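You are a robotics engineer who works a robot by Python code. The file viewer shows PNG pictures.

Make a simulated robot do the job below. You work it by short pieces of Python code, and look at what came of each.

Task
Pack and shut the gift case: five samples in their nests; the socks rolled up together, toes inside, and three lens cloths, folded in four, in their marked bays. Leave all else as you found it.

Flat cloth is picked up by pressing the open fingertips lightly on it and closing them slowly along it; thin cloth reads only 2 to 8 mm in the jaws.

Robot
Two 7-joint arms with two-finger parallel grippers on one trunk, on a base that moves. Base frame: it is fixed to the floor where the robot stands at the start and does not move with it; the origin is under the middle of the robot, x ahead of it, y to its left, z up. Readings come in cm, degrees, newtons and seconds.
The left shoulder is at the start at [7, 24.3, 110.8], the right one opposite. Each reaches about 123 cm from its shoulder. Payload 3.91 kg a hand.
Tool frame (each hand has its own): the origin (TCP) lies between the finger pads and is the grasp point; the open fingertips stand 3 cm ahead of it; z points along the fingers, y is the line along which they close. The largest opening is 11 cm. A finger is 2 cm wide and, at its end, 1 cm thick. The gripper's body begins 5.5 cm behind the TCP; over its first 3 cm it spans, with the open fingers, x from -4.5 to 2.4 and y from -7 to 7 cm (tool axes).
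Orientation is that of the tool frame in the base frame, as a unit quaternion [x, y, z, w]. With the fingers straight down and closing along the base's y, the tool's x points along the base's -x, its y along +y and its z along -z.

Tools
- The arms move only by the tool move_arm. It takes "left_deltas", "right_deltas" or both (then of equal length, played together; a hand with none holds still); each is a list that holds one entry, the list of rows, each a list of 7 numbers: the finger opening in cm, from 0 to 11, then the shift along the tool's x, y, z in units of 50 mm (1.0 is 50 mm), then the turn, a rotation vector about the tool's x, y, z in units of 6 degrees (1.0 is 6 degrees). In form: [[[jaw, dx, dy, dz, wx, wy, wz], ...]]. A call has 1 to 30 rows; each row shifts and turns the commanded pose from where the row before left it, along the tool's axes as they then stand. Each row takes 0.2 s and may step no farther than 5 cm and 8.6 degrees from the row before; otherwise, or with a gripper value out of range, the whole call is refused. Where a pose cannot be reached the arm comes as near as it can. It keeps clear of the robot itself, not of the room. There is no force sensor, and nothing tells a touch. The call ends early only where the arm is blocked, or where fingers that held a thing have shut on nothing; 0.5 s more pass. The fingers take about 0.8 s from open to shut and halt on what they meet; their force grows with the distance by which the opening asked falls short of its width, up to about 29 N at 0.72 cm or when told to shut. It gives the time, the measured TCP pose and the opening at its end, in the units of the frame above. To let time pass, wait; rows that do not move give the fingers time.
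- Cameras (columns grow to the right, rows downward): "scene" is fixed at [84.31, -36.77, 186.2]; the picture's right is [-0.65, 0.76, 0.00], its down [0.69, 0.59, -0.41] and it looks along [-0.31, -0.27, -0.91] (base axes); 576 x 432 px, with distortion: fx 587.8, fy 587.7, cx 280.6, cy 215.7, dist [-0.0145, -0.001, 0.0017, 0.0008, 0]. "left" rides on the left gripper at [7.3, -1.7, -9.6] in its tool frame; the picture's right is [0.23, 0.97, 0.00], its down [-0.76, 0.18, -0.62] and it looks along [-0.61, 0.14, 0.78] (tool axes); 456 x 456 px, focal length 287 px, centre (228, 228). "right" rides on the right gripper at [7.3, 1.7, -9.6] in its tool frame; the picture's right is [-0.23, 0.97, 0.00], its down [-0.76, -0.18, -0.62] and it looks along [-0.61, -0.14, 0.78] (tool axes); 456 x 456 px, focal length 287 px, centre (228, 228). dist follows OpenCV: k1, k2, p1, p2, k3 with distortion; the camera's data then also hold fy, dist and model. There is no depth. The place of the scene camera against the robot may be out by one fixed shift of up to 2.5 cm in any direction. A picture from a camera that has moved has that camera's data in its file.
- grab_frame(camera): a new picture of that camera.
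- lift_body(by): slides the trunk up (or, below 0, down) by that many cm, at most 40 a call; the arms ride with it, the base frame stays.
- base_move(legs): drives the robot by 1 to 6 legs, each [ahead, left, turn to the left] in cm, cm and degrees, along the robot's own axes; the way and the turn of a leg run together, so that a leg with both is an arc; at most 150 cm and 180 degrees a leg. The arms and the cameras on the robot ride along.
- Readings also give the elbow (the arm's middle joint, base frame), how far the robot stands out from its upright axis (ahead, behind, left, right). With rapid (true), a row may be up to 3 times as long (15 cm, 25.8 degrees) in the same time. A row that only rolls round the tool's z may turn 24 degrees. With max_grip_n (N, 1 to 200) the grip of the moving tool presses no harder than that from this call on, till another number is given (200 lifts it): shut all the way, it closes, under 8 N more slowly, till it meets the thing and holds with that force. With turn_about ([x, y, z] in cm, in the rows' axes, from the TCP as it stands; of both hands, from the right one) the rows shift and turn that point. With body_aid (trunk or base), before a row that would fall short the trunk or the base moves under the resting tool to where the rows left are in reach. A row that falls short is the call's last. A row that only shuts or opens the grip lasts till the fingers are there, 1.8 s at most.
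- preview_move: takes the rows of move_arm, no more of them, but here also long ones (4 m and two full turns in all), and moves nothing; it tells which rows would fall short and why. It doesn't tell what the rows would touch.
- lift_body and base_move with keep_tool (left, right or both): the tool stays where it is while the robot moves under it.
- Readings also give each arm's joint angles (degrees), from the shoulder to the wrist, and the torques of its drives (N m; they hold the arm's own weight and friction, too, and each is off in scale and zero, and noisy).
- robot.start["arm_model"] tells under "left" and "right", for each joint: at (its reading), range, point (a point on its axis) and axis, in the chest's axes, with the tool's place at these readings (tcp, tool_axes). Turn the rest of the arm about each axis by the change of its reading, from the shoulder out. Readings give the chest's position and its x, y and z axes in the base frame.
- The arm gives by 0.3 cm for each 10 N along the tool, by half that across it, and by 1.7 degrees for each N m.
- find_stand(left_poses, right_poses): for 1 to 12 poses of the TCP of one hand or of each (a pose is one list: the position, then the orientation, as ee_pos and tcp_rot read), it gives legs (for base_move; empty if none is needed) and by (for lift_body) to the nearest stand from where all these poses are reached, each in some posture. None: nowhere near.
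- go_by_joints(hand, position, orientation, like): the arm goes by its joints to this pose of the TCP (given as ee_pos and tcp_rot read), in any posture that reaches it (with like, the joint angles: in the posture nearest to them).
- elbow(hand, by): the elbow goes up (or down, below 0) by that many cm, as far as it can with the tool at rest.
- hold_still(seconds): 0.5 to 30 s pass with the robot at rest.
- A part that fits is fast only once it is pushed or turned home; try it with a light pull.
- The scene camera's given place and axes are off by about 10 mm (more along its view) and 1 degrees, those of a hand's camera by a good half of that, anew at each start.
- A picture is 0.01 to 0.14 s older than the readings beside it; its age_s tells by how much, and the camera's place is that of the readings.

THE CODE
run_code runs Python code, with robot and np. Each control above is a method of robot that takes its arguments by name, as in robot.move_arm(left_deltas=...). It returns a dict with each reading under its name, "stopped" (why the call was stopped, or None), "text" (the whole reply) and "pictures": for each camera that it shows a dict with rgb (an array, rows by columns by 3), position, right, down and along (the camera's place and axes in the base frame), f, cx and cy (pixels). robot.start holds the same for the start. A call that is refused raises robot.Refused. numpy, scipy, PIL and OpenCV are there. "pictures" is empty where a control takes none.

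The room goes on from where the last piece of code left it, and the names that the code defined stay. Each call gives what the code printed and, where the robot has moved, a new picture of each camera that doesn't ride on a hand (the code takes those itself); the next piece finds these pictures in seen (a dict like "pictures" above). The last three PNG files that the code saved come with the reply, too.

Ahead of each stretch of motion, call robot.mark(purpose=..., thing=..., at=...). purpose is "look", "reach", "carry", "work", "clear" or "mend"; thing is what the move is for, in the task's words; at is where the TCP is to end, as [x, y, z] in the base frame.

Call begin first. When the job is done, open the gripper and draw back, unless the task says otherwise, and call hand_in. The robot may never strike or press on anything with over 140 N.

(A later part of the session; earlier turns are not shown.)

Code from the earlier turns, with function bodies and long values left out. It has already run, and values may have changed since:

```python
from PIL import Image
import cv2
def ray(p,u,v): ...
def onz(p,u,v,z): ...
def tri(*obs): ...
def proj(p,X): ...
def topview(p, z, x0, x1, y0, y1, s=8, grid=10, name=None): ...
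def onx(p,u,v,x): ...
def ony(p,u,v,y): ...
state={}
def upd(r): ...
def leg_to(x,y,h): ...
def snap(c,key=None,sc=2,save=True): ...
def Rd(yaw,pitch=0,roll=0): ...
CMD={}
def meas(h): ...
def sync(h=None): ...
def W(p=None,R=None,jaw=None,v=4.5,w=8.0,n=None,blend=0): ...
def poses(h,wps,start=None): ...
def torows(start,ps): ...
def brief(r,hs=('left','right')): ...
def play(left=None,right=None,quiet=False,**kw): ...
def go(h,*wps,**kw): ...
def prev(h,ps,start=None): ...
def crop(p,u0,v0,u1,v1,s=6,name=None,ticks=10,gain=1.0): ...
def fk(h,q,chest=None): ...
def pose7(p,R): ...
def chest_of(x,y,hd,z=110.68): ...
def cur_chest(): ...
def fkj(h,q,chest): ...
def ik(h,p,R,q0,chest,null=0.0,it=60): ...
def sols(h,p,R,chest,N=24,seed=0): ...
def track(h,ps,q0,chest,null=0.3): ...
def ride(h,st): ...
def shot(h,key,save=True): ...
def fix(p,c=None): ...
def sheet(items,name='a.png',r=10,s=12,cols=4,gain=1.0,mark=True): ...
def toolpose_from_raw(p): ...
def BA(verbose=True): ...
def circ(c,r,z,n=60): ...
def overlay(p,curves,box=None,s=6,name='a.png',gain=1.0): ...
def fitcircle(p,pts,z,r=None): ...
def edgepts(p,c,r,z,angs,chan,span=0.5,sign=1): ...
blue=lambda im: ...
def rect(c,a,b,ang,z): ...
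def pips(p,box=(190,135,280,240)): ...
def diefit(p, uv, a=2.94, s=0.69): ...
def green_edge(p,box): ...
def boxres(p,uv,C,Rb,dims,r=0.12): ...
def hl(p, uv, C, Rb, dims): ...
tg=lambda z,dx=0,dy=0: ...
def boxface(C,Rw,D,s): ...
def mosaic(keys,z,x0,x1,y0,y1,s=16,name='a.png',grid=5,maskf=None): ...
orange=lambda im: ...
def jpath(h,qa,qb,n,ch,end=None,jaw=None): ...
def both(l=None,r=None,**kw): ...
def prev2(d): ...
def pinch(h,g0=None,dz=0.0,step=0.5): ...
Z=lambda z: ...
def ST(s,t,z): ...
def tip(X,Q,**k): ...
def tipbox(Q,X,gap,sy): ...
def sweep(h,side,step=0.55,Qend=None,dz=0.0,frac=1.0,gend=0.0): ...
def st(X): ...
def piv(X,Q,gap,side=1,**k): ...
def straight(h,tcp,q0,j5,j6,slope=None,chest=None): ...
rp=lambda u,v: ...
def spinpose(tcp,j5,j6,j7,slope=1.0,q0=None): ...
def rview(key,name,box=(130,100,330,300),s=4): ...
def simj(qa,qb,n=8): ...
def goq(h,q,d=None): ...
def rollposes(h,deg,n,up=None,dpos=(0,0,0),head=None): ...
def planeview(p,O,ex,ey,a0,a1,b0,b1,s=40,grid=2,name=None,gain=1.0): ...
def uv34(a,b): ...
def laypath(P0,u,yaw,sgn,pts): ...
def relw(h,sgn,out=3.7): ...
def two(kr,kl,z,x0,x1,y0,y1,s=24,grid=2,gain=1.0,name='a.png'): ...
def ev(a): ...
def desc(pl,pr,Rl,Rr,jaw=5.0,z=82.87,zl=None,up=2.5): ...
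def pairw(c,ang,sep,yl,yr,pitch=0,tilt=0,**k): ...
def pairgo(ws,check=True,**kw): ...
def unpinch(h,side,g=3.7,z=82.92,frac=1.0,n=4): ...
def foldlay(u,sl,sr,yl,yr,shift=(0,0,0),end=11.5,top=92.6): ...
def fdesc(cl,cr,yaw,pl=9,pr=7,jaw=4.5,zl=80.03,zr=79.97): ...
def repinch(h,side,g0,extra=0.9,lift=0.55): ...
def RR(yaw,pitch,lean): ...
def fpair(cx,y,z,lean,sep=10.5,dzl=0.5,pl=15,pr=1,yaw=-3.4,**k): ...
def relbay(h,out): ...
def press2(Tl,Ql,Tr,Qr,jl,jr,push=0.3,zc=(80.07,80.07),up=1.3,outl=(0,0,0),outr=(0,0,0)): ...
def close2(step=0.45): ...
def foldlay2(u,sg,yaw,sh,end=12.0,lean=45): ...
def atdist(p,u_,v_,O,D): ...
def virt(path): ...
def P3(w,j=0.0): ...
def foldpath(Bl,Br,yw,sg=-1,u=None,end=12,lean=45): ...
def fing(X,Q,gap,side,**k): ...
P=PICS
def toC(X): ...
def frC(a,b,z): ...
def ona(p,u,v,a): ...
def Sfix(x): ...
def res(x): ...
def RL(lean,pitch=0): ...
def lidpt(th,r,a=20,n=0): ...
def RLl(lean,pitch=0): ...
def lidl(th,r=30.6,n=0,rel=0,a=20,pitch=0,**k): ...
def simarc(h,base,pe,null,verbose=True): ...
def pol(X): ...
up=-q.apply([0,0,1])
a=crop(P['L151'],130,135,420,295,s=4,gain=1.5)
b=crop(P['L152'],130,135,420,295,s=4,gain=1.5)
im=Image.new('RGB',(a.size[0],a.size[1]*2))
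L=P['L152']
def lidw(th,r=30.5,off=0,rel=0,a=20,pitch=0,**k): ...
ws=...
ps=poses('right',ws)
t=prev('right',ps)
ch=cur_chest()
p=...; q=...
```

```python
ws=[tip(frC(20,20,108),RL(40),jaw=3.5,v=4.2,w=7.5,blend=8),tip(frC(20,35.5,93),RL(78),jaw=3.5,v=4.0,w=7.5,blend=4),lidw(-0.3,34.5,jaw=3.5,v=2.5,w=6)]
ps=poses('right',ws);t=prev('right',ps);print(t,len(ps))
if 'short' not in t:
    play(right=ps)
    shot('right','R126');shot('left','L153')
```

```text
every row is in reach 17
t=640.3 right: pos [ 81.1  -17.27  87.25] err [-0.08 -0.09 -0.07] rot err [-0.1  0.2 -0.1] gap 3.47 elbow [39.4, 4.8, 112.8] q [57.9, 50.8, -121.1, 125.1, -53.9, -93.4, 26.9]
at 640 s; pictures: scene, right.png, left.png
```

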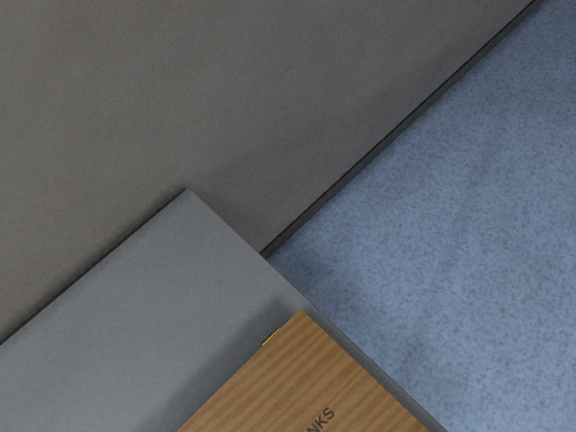

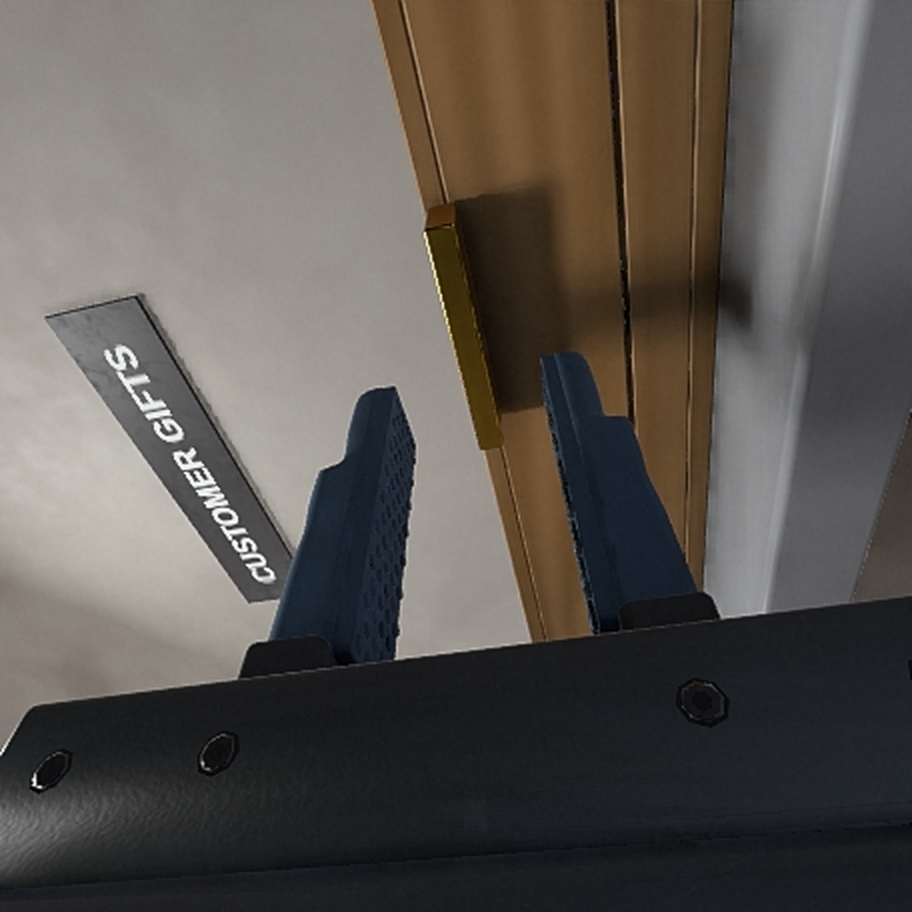

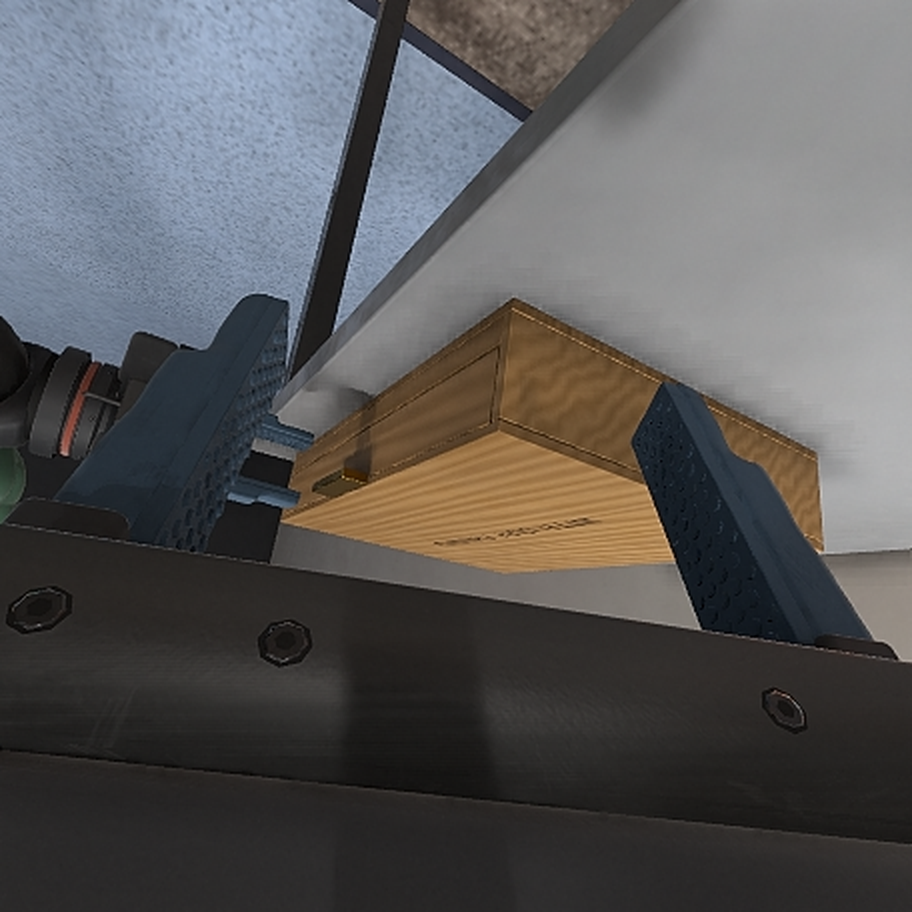

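```python
R=P['R126']
for nm,u,v in(('outer near top',425,230),('outer near bottom',455,225),('outer far top',481,449),('outer far bottom',500,447),('root near top',426,209),('root near bottom',455,204)):
    print(nm,[pol(ona(R,u/2,v/2,a)) for a in((16.2,16.5) if 'near' in nm else (23.2,23.5))])
print(toC(tri((R,481/2,449/2),(P['L153'],343/2,479/2))[0]))
w=lidw(-0.1,30.85,jaw=2.4,n=3);print(w['p'],toC(w['p']+w['R'].apply([0,0,3])))
```

```text
outer near top [[16.2, 32.25, 0.37], [16.5, 31.2, 0.64]]
outer near bottom [[16.2, 32.41, -0.97], [16.5, 31.37, -0.84]]
outer far top [[23.2, 32.18, 0.39], [23.5, 31.79, 0.49]]
outer far bottom [[23.2, 32.25, -0.69], [23.5, 31.86, -0.65]]
root near top [[16.2, 30.41, 0.55], [16.5, 29.22, 0.84]]
root near bottom [[16.2, 30.59, -0.97], [16.5, 29.42, -0.84]]
[23.23 31.74 87.72]
[ 80.94156244 -20.81902637  87.46092063] [20.   30.43 87.47]
at 640 s; pictures: none, as the robot has not moved
```

```python
th1=-0.15;rg=30.78
ps=poses('right',[lidw(th1,rg,jaw=2.4,n=3)]);ps+=[(ps[-1][0],ps[-1][1],0.0)]
print([toC(p[0]+p[1].apply([0,0,3])).tolist() for p in ps])
t=prev('right',ps);print(t)
if 'short' not in t:
    play(right=ps,max_grip_n=12)
    shot('right','R127');shot('left','L154',False)
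```

```text
[[20.0, 32.84, 87.37], [20.0, 31.6, 87.41], [20.0, 30.36, 87.44], [20.0, 30.36, 87.44]]
every row is in reach
t=642.5 right: pos [ 80.87 -21.03  87.33] err [-0.07 -0.14 -0.1 ] rot err [-0.2  0.3 -0. ] gap 0.78 elbow [39.7, 3.7, 113.6] q [59.6, 50.2, -119.5, 122.7, -50.8, -90.5, 27.8]
at 643 s; pictures: scene, right.png
```

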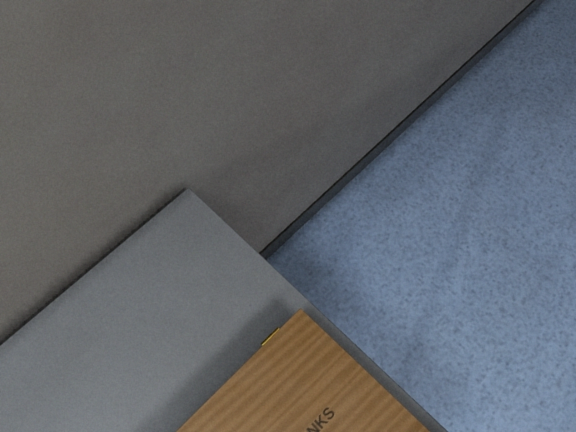

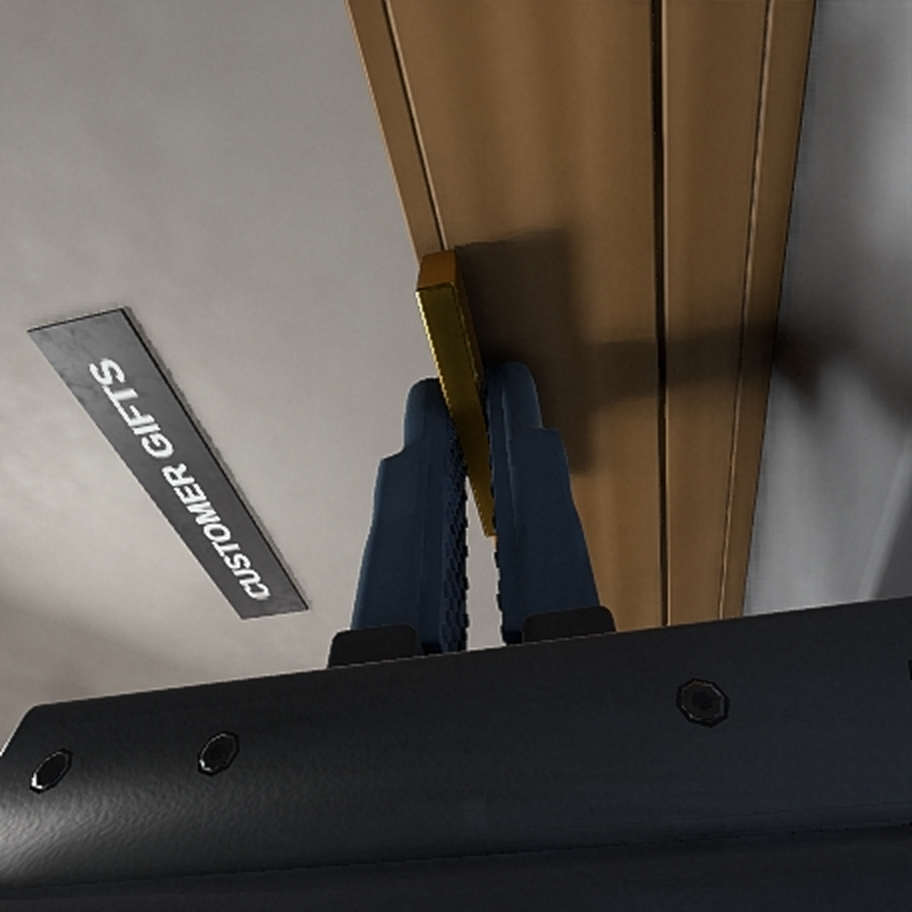

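```python
def arcp(ths): return [(w['p'],w['R'],0.0) for w in (lidw(t,rg-0.3*(1-np.cos(np.radians(t)))) for t in ths)]
robot.mark(purpose='mend',thing='gift case lid',at=lidw(32,rg)['p'].round(1).tolist())
A=arcp([0.6,1.8,3.2]);B=arcp([5.5,9,13,17,21,25,28.5,31,32])
t=prev('right',A+B);print(t)
if 'short' not in t:
    play(right=A)
    shot('left','L155',False)
    box=(235,140,280,165)
    g=[cv2.cvtColor(P[k]['rgb'],cv2.COLOR_RGB2GRAY)[box[1]:box[3],box[0]:box[2]].astype(np.float32) for k in('L154','L155')]
    sh=cv2.phaseCorrelate(g[0],g[1]);print(sh)
    e=meas('right')[0]-CMD['right'][0]
    if np.hypot(*sh[0])<1.0 and np.linalg.norm(e)<0.5 and state['right_finger_gap']>0.6:
        play(right=B)
    shot('left','L156');shot('right','R128')
    a=crop(P['L151'],130,135,420,295,s=4,gain=1.5);b=crop(P['L156'],130,135,420,295,s=4,gain=1.9)
    im=Image.new('RGB',(a.size[0],a.size[1]*2));im.paste(a,(0,0));im.paste(b,(0,a.size[1]));im.save('a.png')
```

```text
every row is in reach
t=643.6 right: pos [ 80.86 -21.07  89.35] err [-0.07 -0.13 -0.06] rot err [-0.3 -0.2 -0. ] gap 0.78 elbow [38.7, 4.31, 115.1] q [61.2, 51.9, -118.5, 126.0, -46.7, -88.2, 25.6]
((0.5867010388192035, 0.7522490253859804), 0.9334628554450141)
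t=645.7 right: pos [ 80.56 -26.07 105.4 ] err [-0.03 -0.02  0.  ] rot err [ 0.1 -0.1 -0.1] gap 0.81 elbow [35.1, 4.1, 128.6] q [82.6, 58.2, -108.6, 138.4, 8.1, -76.5, 7.2]
at 646 s; pictures: scene, left.png, right.png, a.png
```

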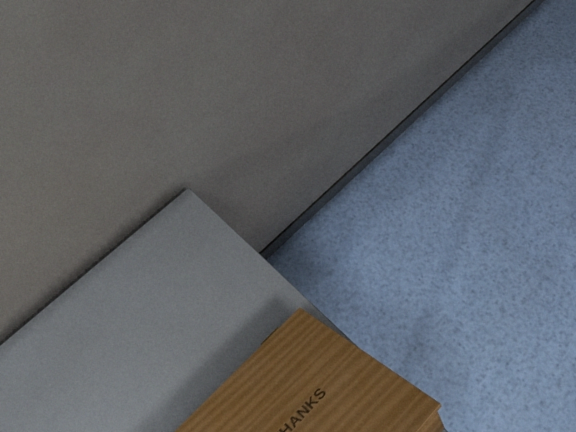

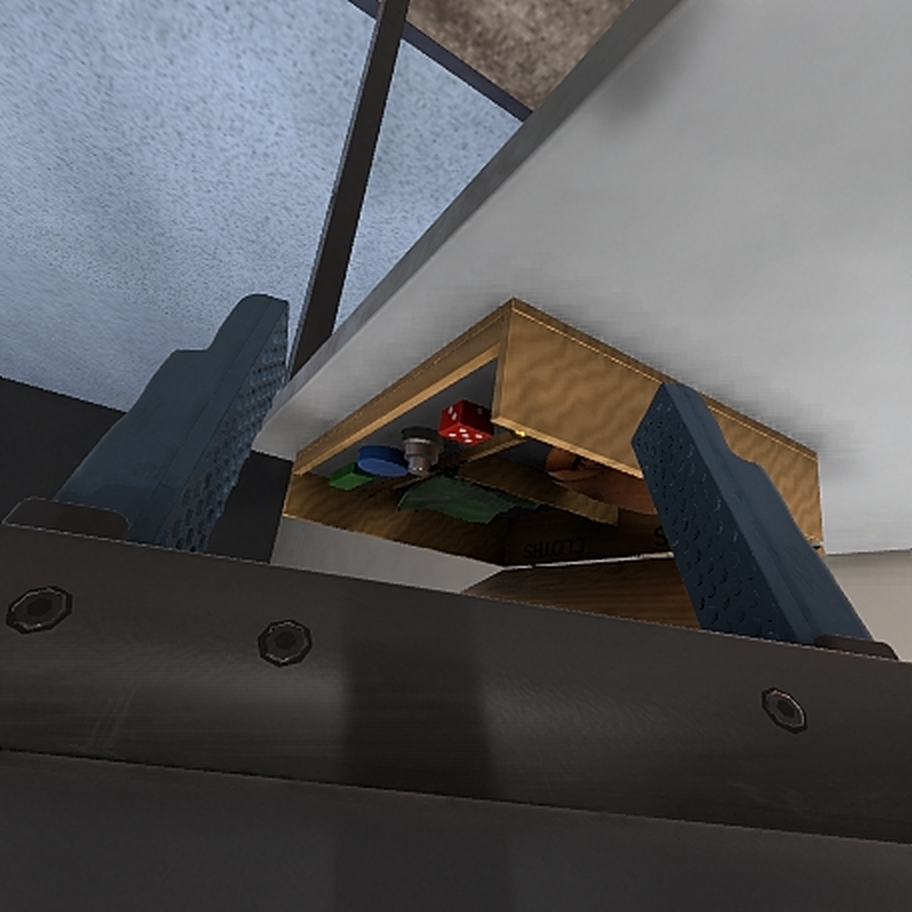

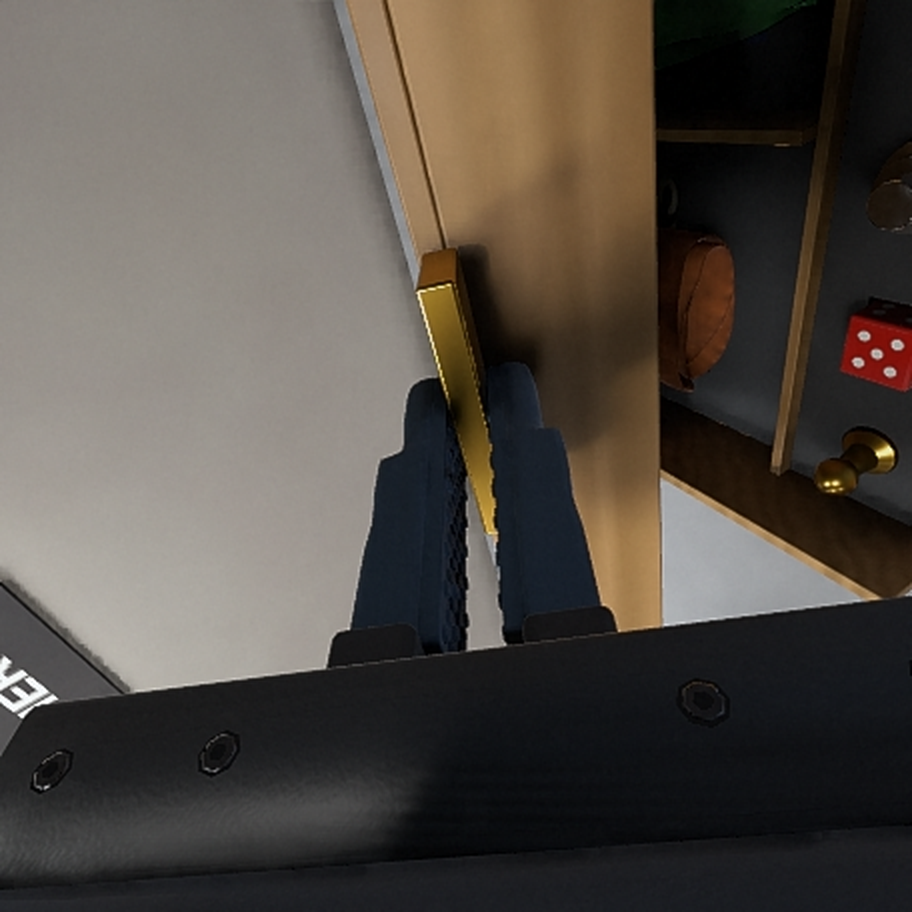

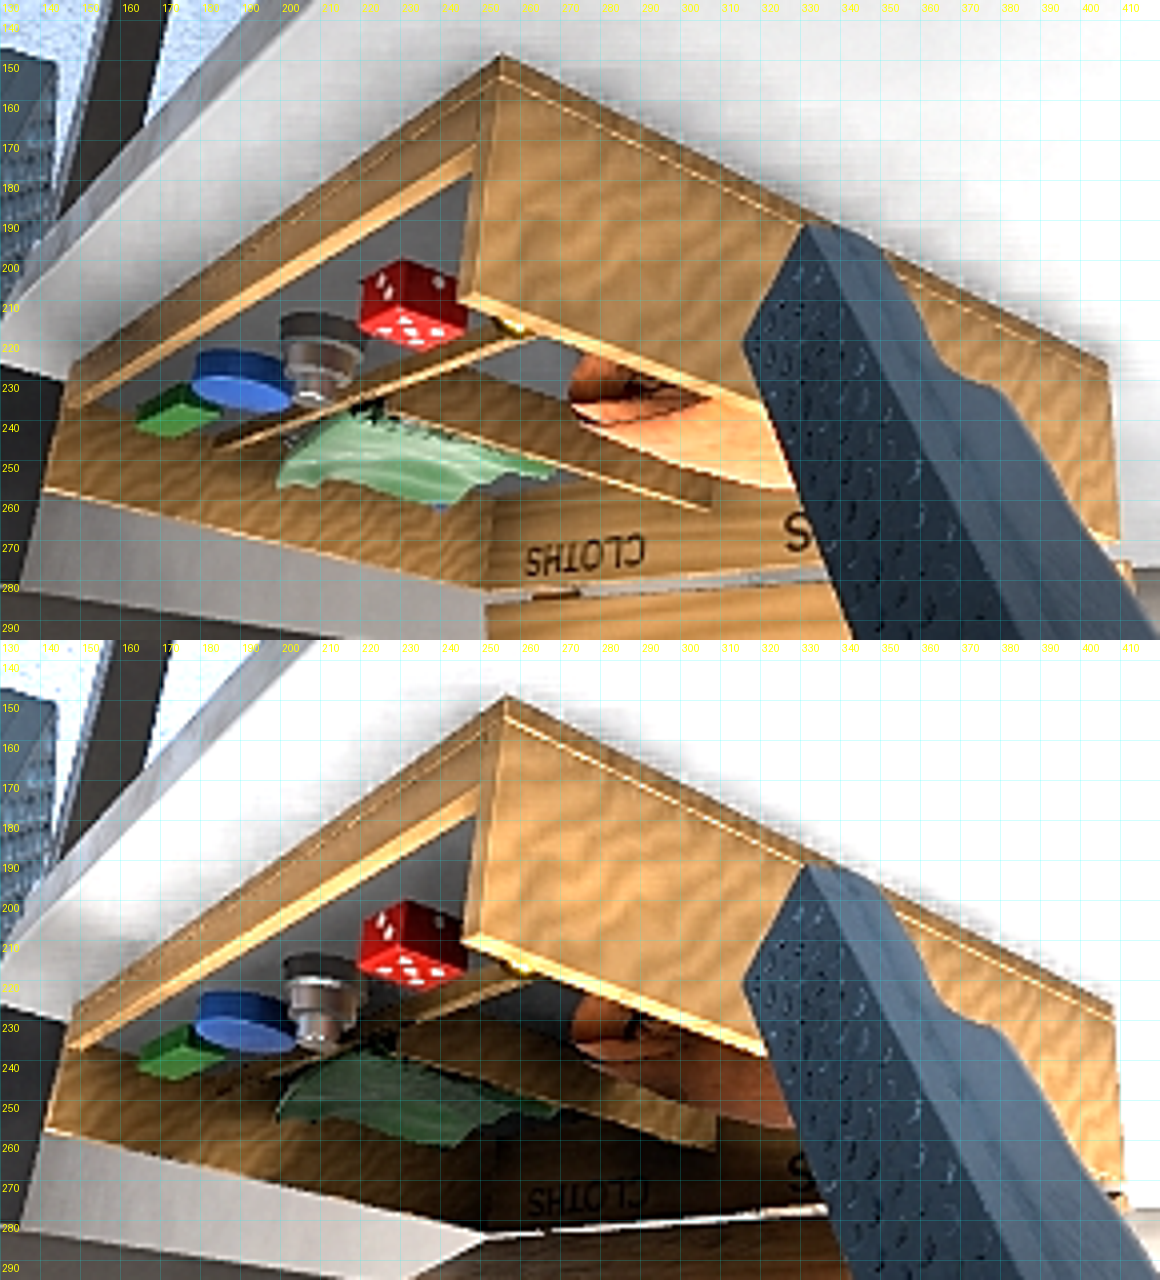

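```python
robot.mark(purpose='work',thing='gift case lid',at=lidw(0,rg)['p'].round(1).tolist())
A=arcp([30.8,28,24,20,16,12,8.5,5.5,3.2,1.6,0.6,0.0,-0.25])
t=prev('right',A);print(t)
if 'short' not in t:
    play(right=A)
    shot('right','R129',False)
    robot.mark(purpose='clear',thing='gift case lid',at=[80,-9,92])
    p,q,j=CMD['right']
    ps=[(p,q,2.2),(p,q,3.5)]
    ps+=poses('right',[lidw(-0.25,35.0,jaw=5,v=2.5,blend=2),tip(frC(19,41,91),RL(86),jaw=8,v=3.5)],start=ps[-1])
    t=prev('right',ps);print(t)
    if 'short' not in t:
        play(right=ps,max_grip_n=200)
        shot('left','L157');shot('right','R130')
```

```text
every row is in reach
t=648.6 right: pos [ 80.87 -20.95  87.32] err [-0.07 -0.06 -0.05] rot err [0.1 0.3 0. ] gap 0.81 elbow [39.7, 3.9, 113.4] q [59.2, 50.3, -119.1, 122.6, -51.4, -90.4, 27.7]
every row is in reach
t=650.7 right: pos [ 80.56 -10.26  91.12] err [-0.08 -0.05 -0.09] rot err [0.1 0.1 0. ] gap 8.0 elbow [36.6, 9.1, 113.8] q [55.7, 56.1, -121.6, 135.2, -54.9, -94.6, 21.7]
at 651 s; pictures: scene, left.png, right.png
```

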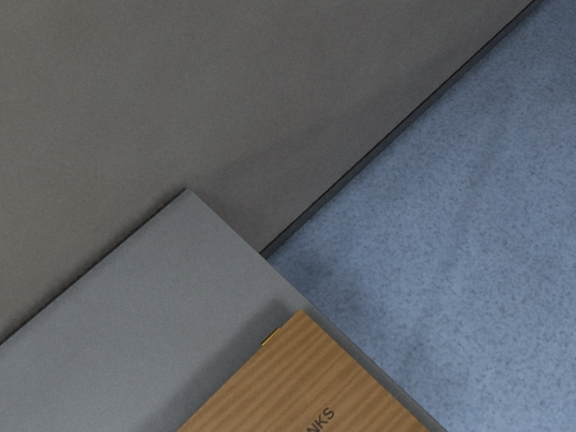

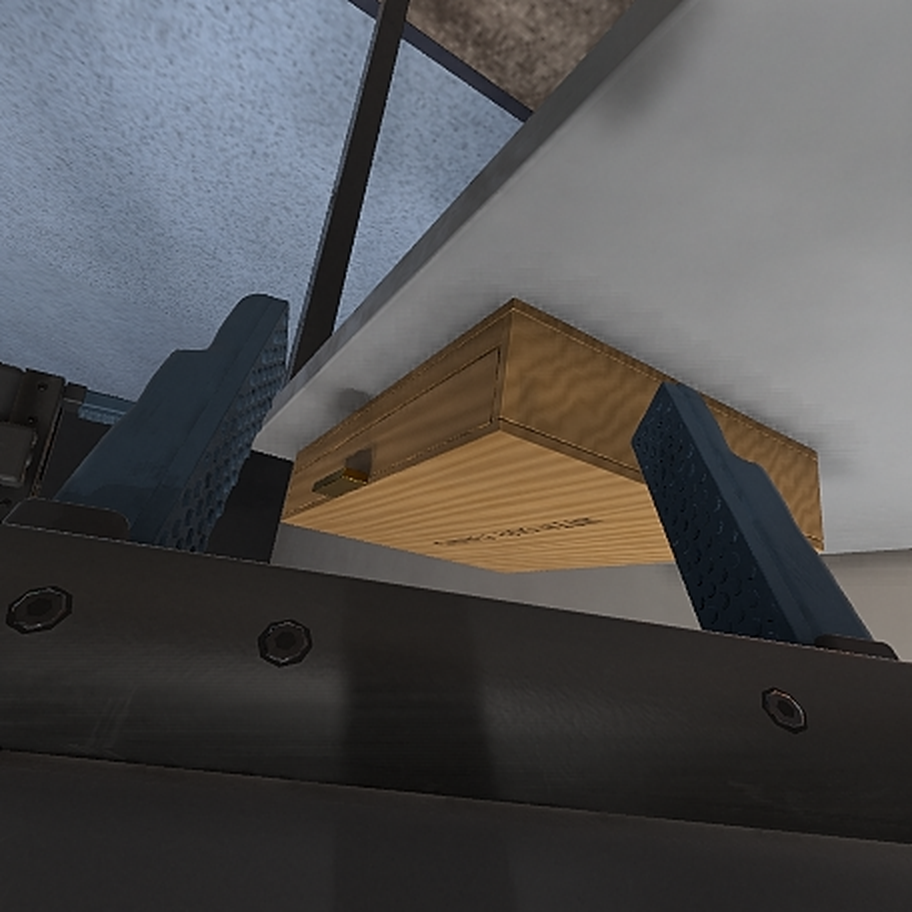

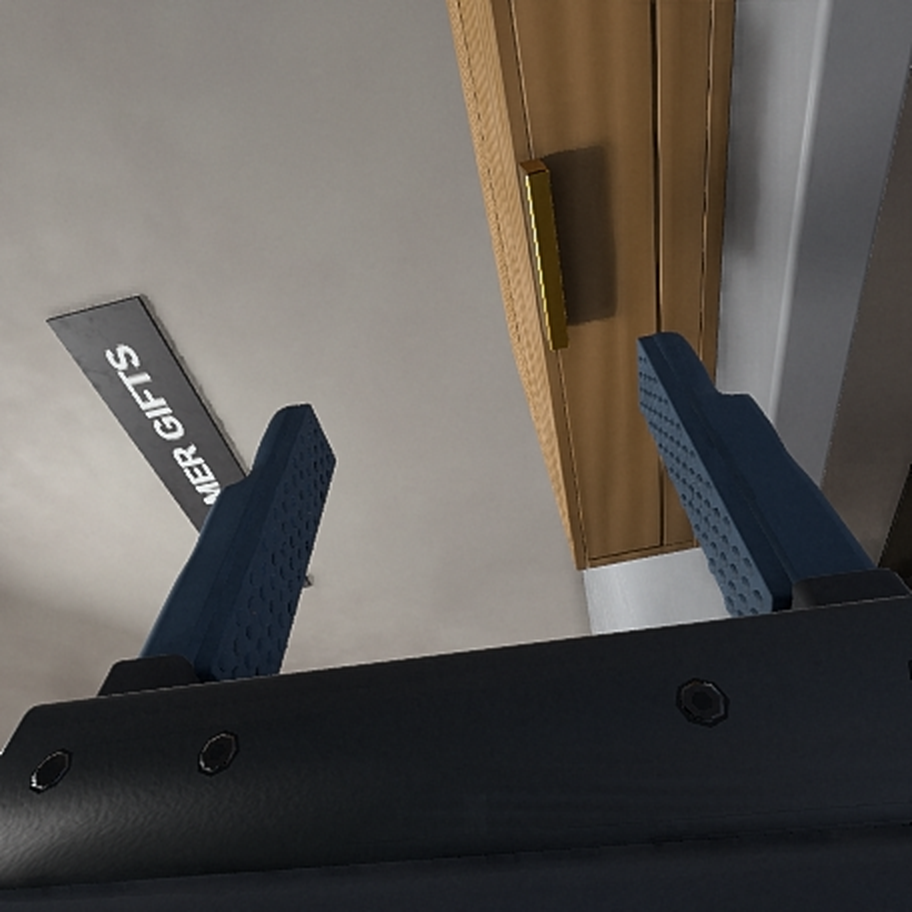

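Request:
hand_in()

```text
Handed in.
```

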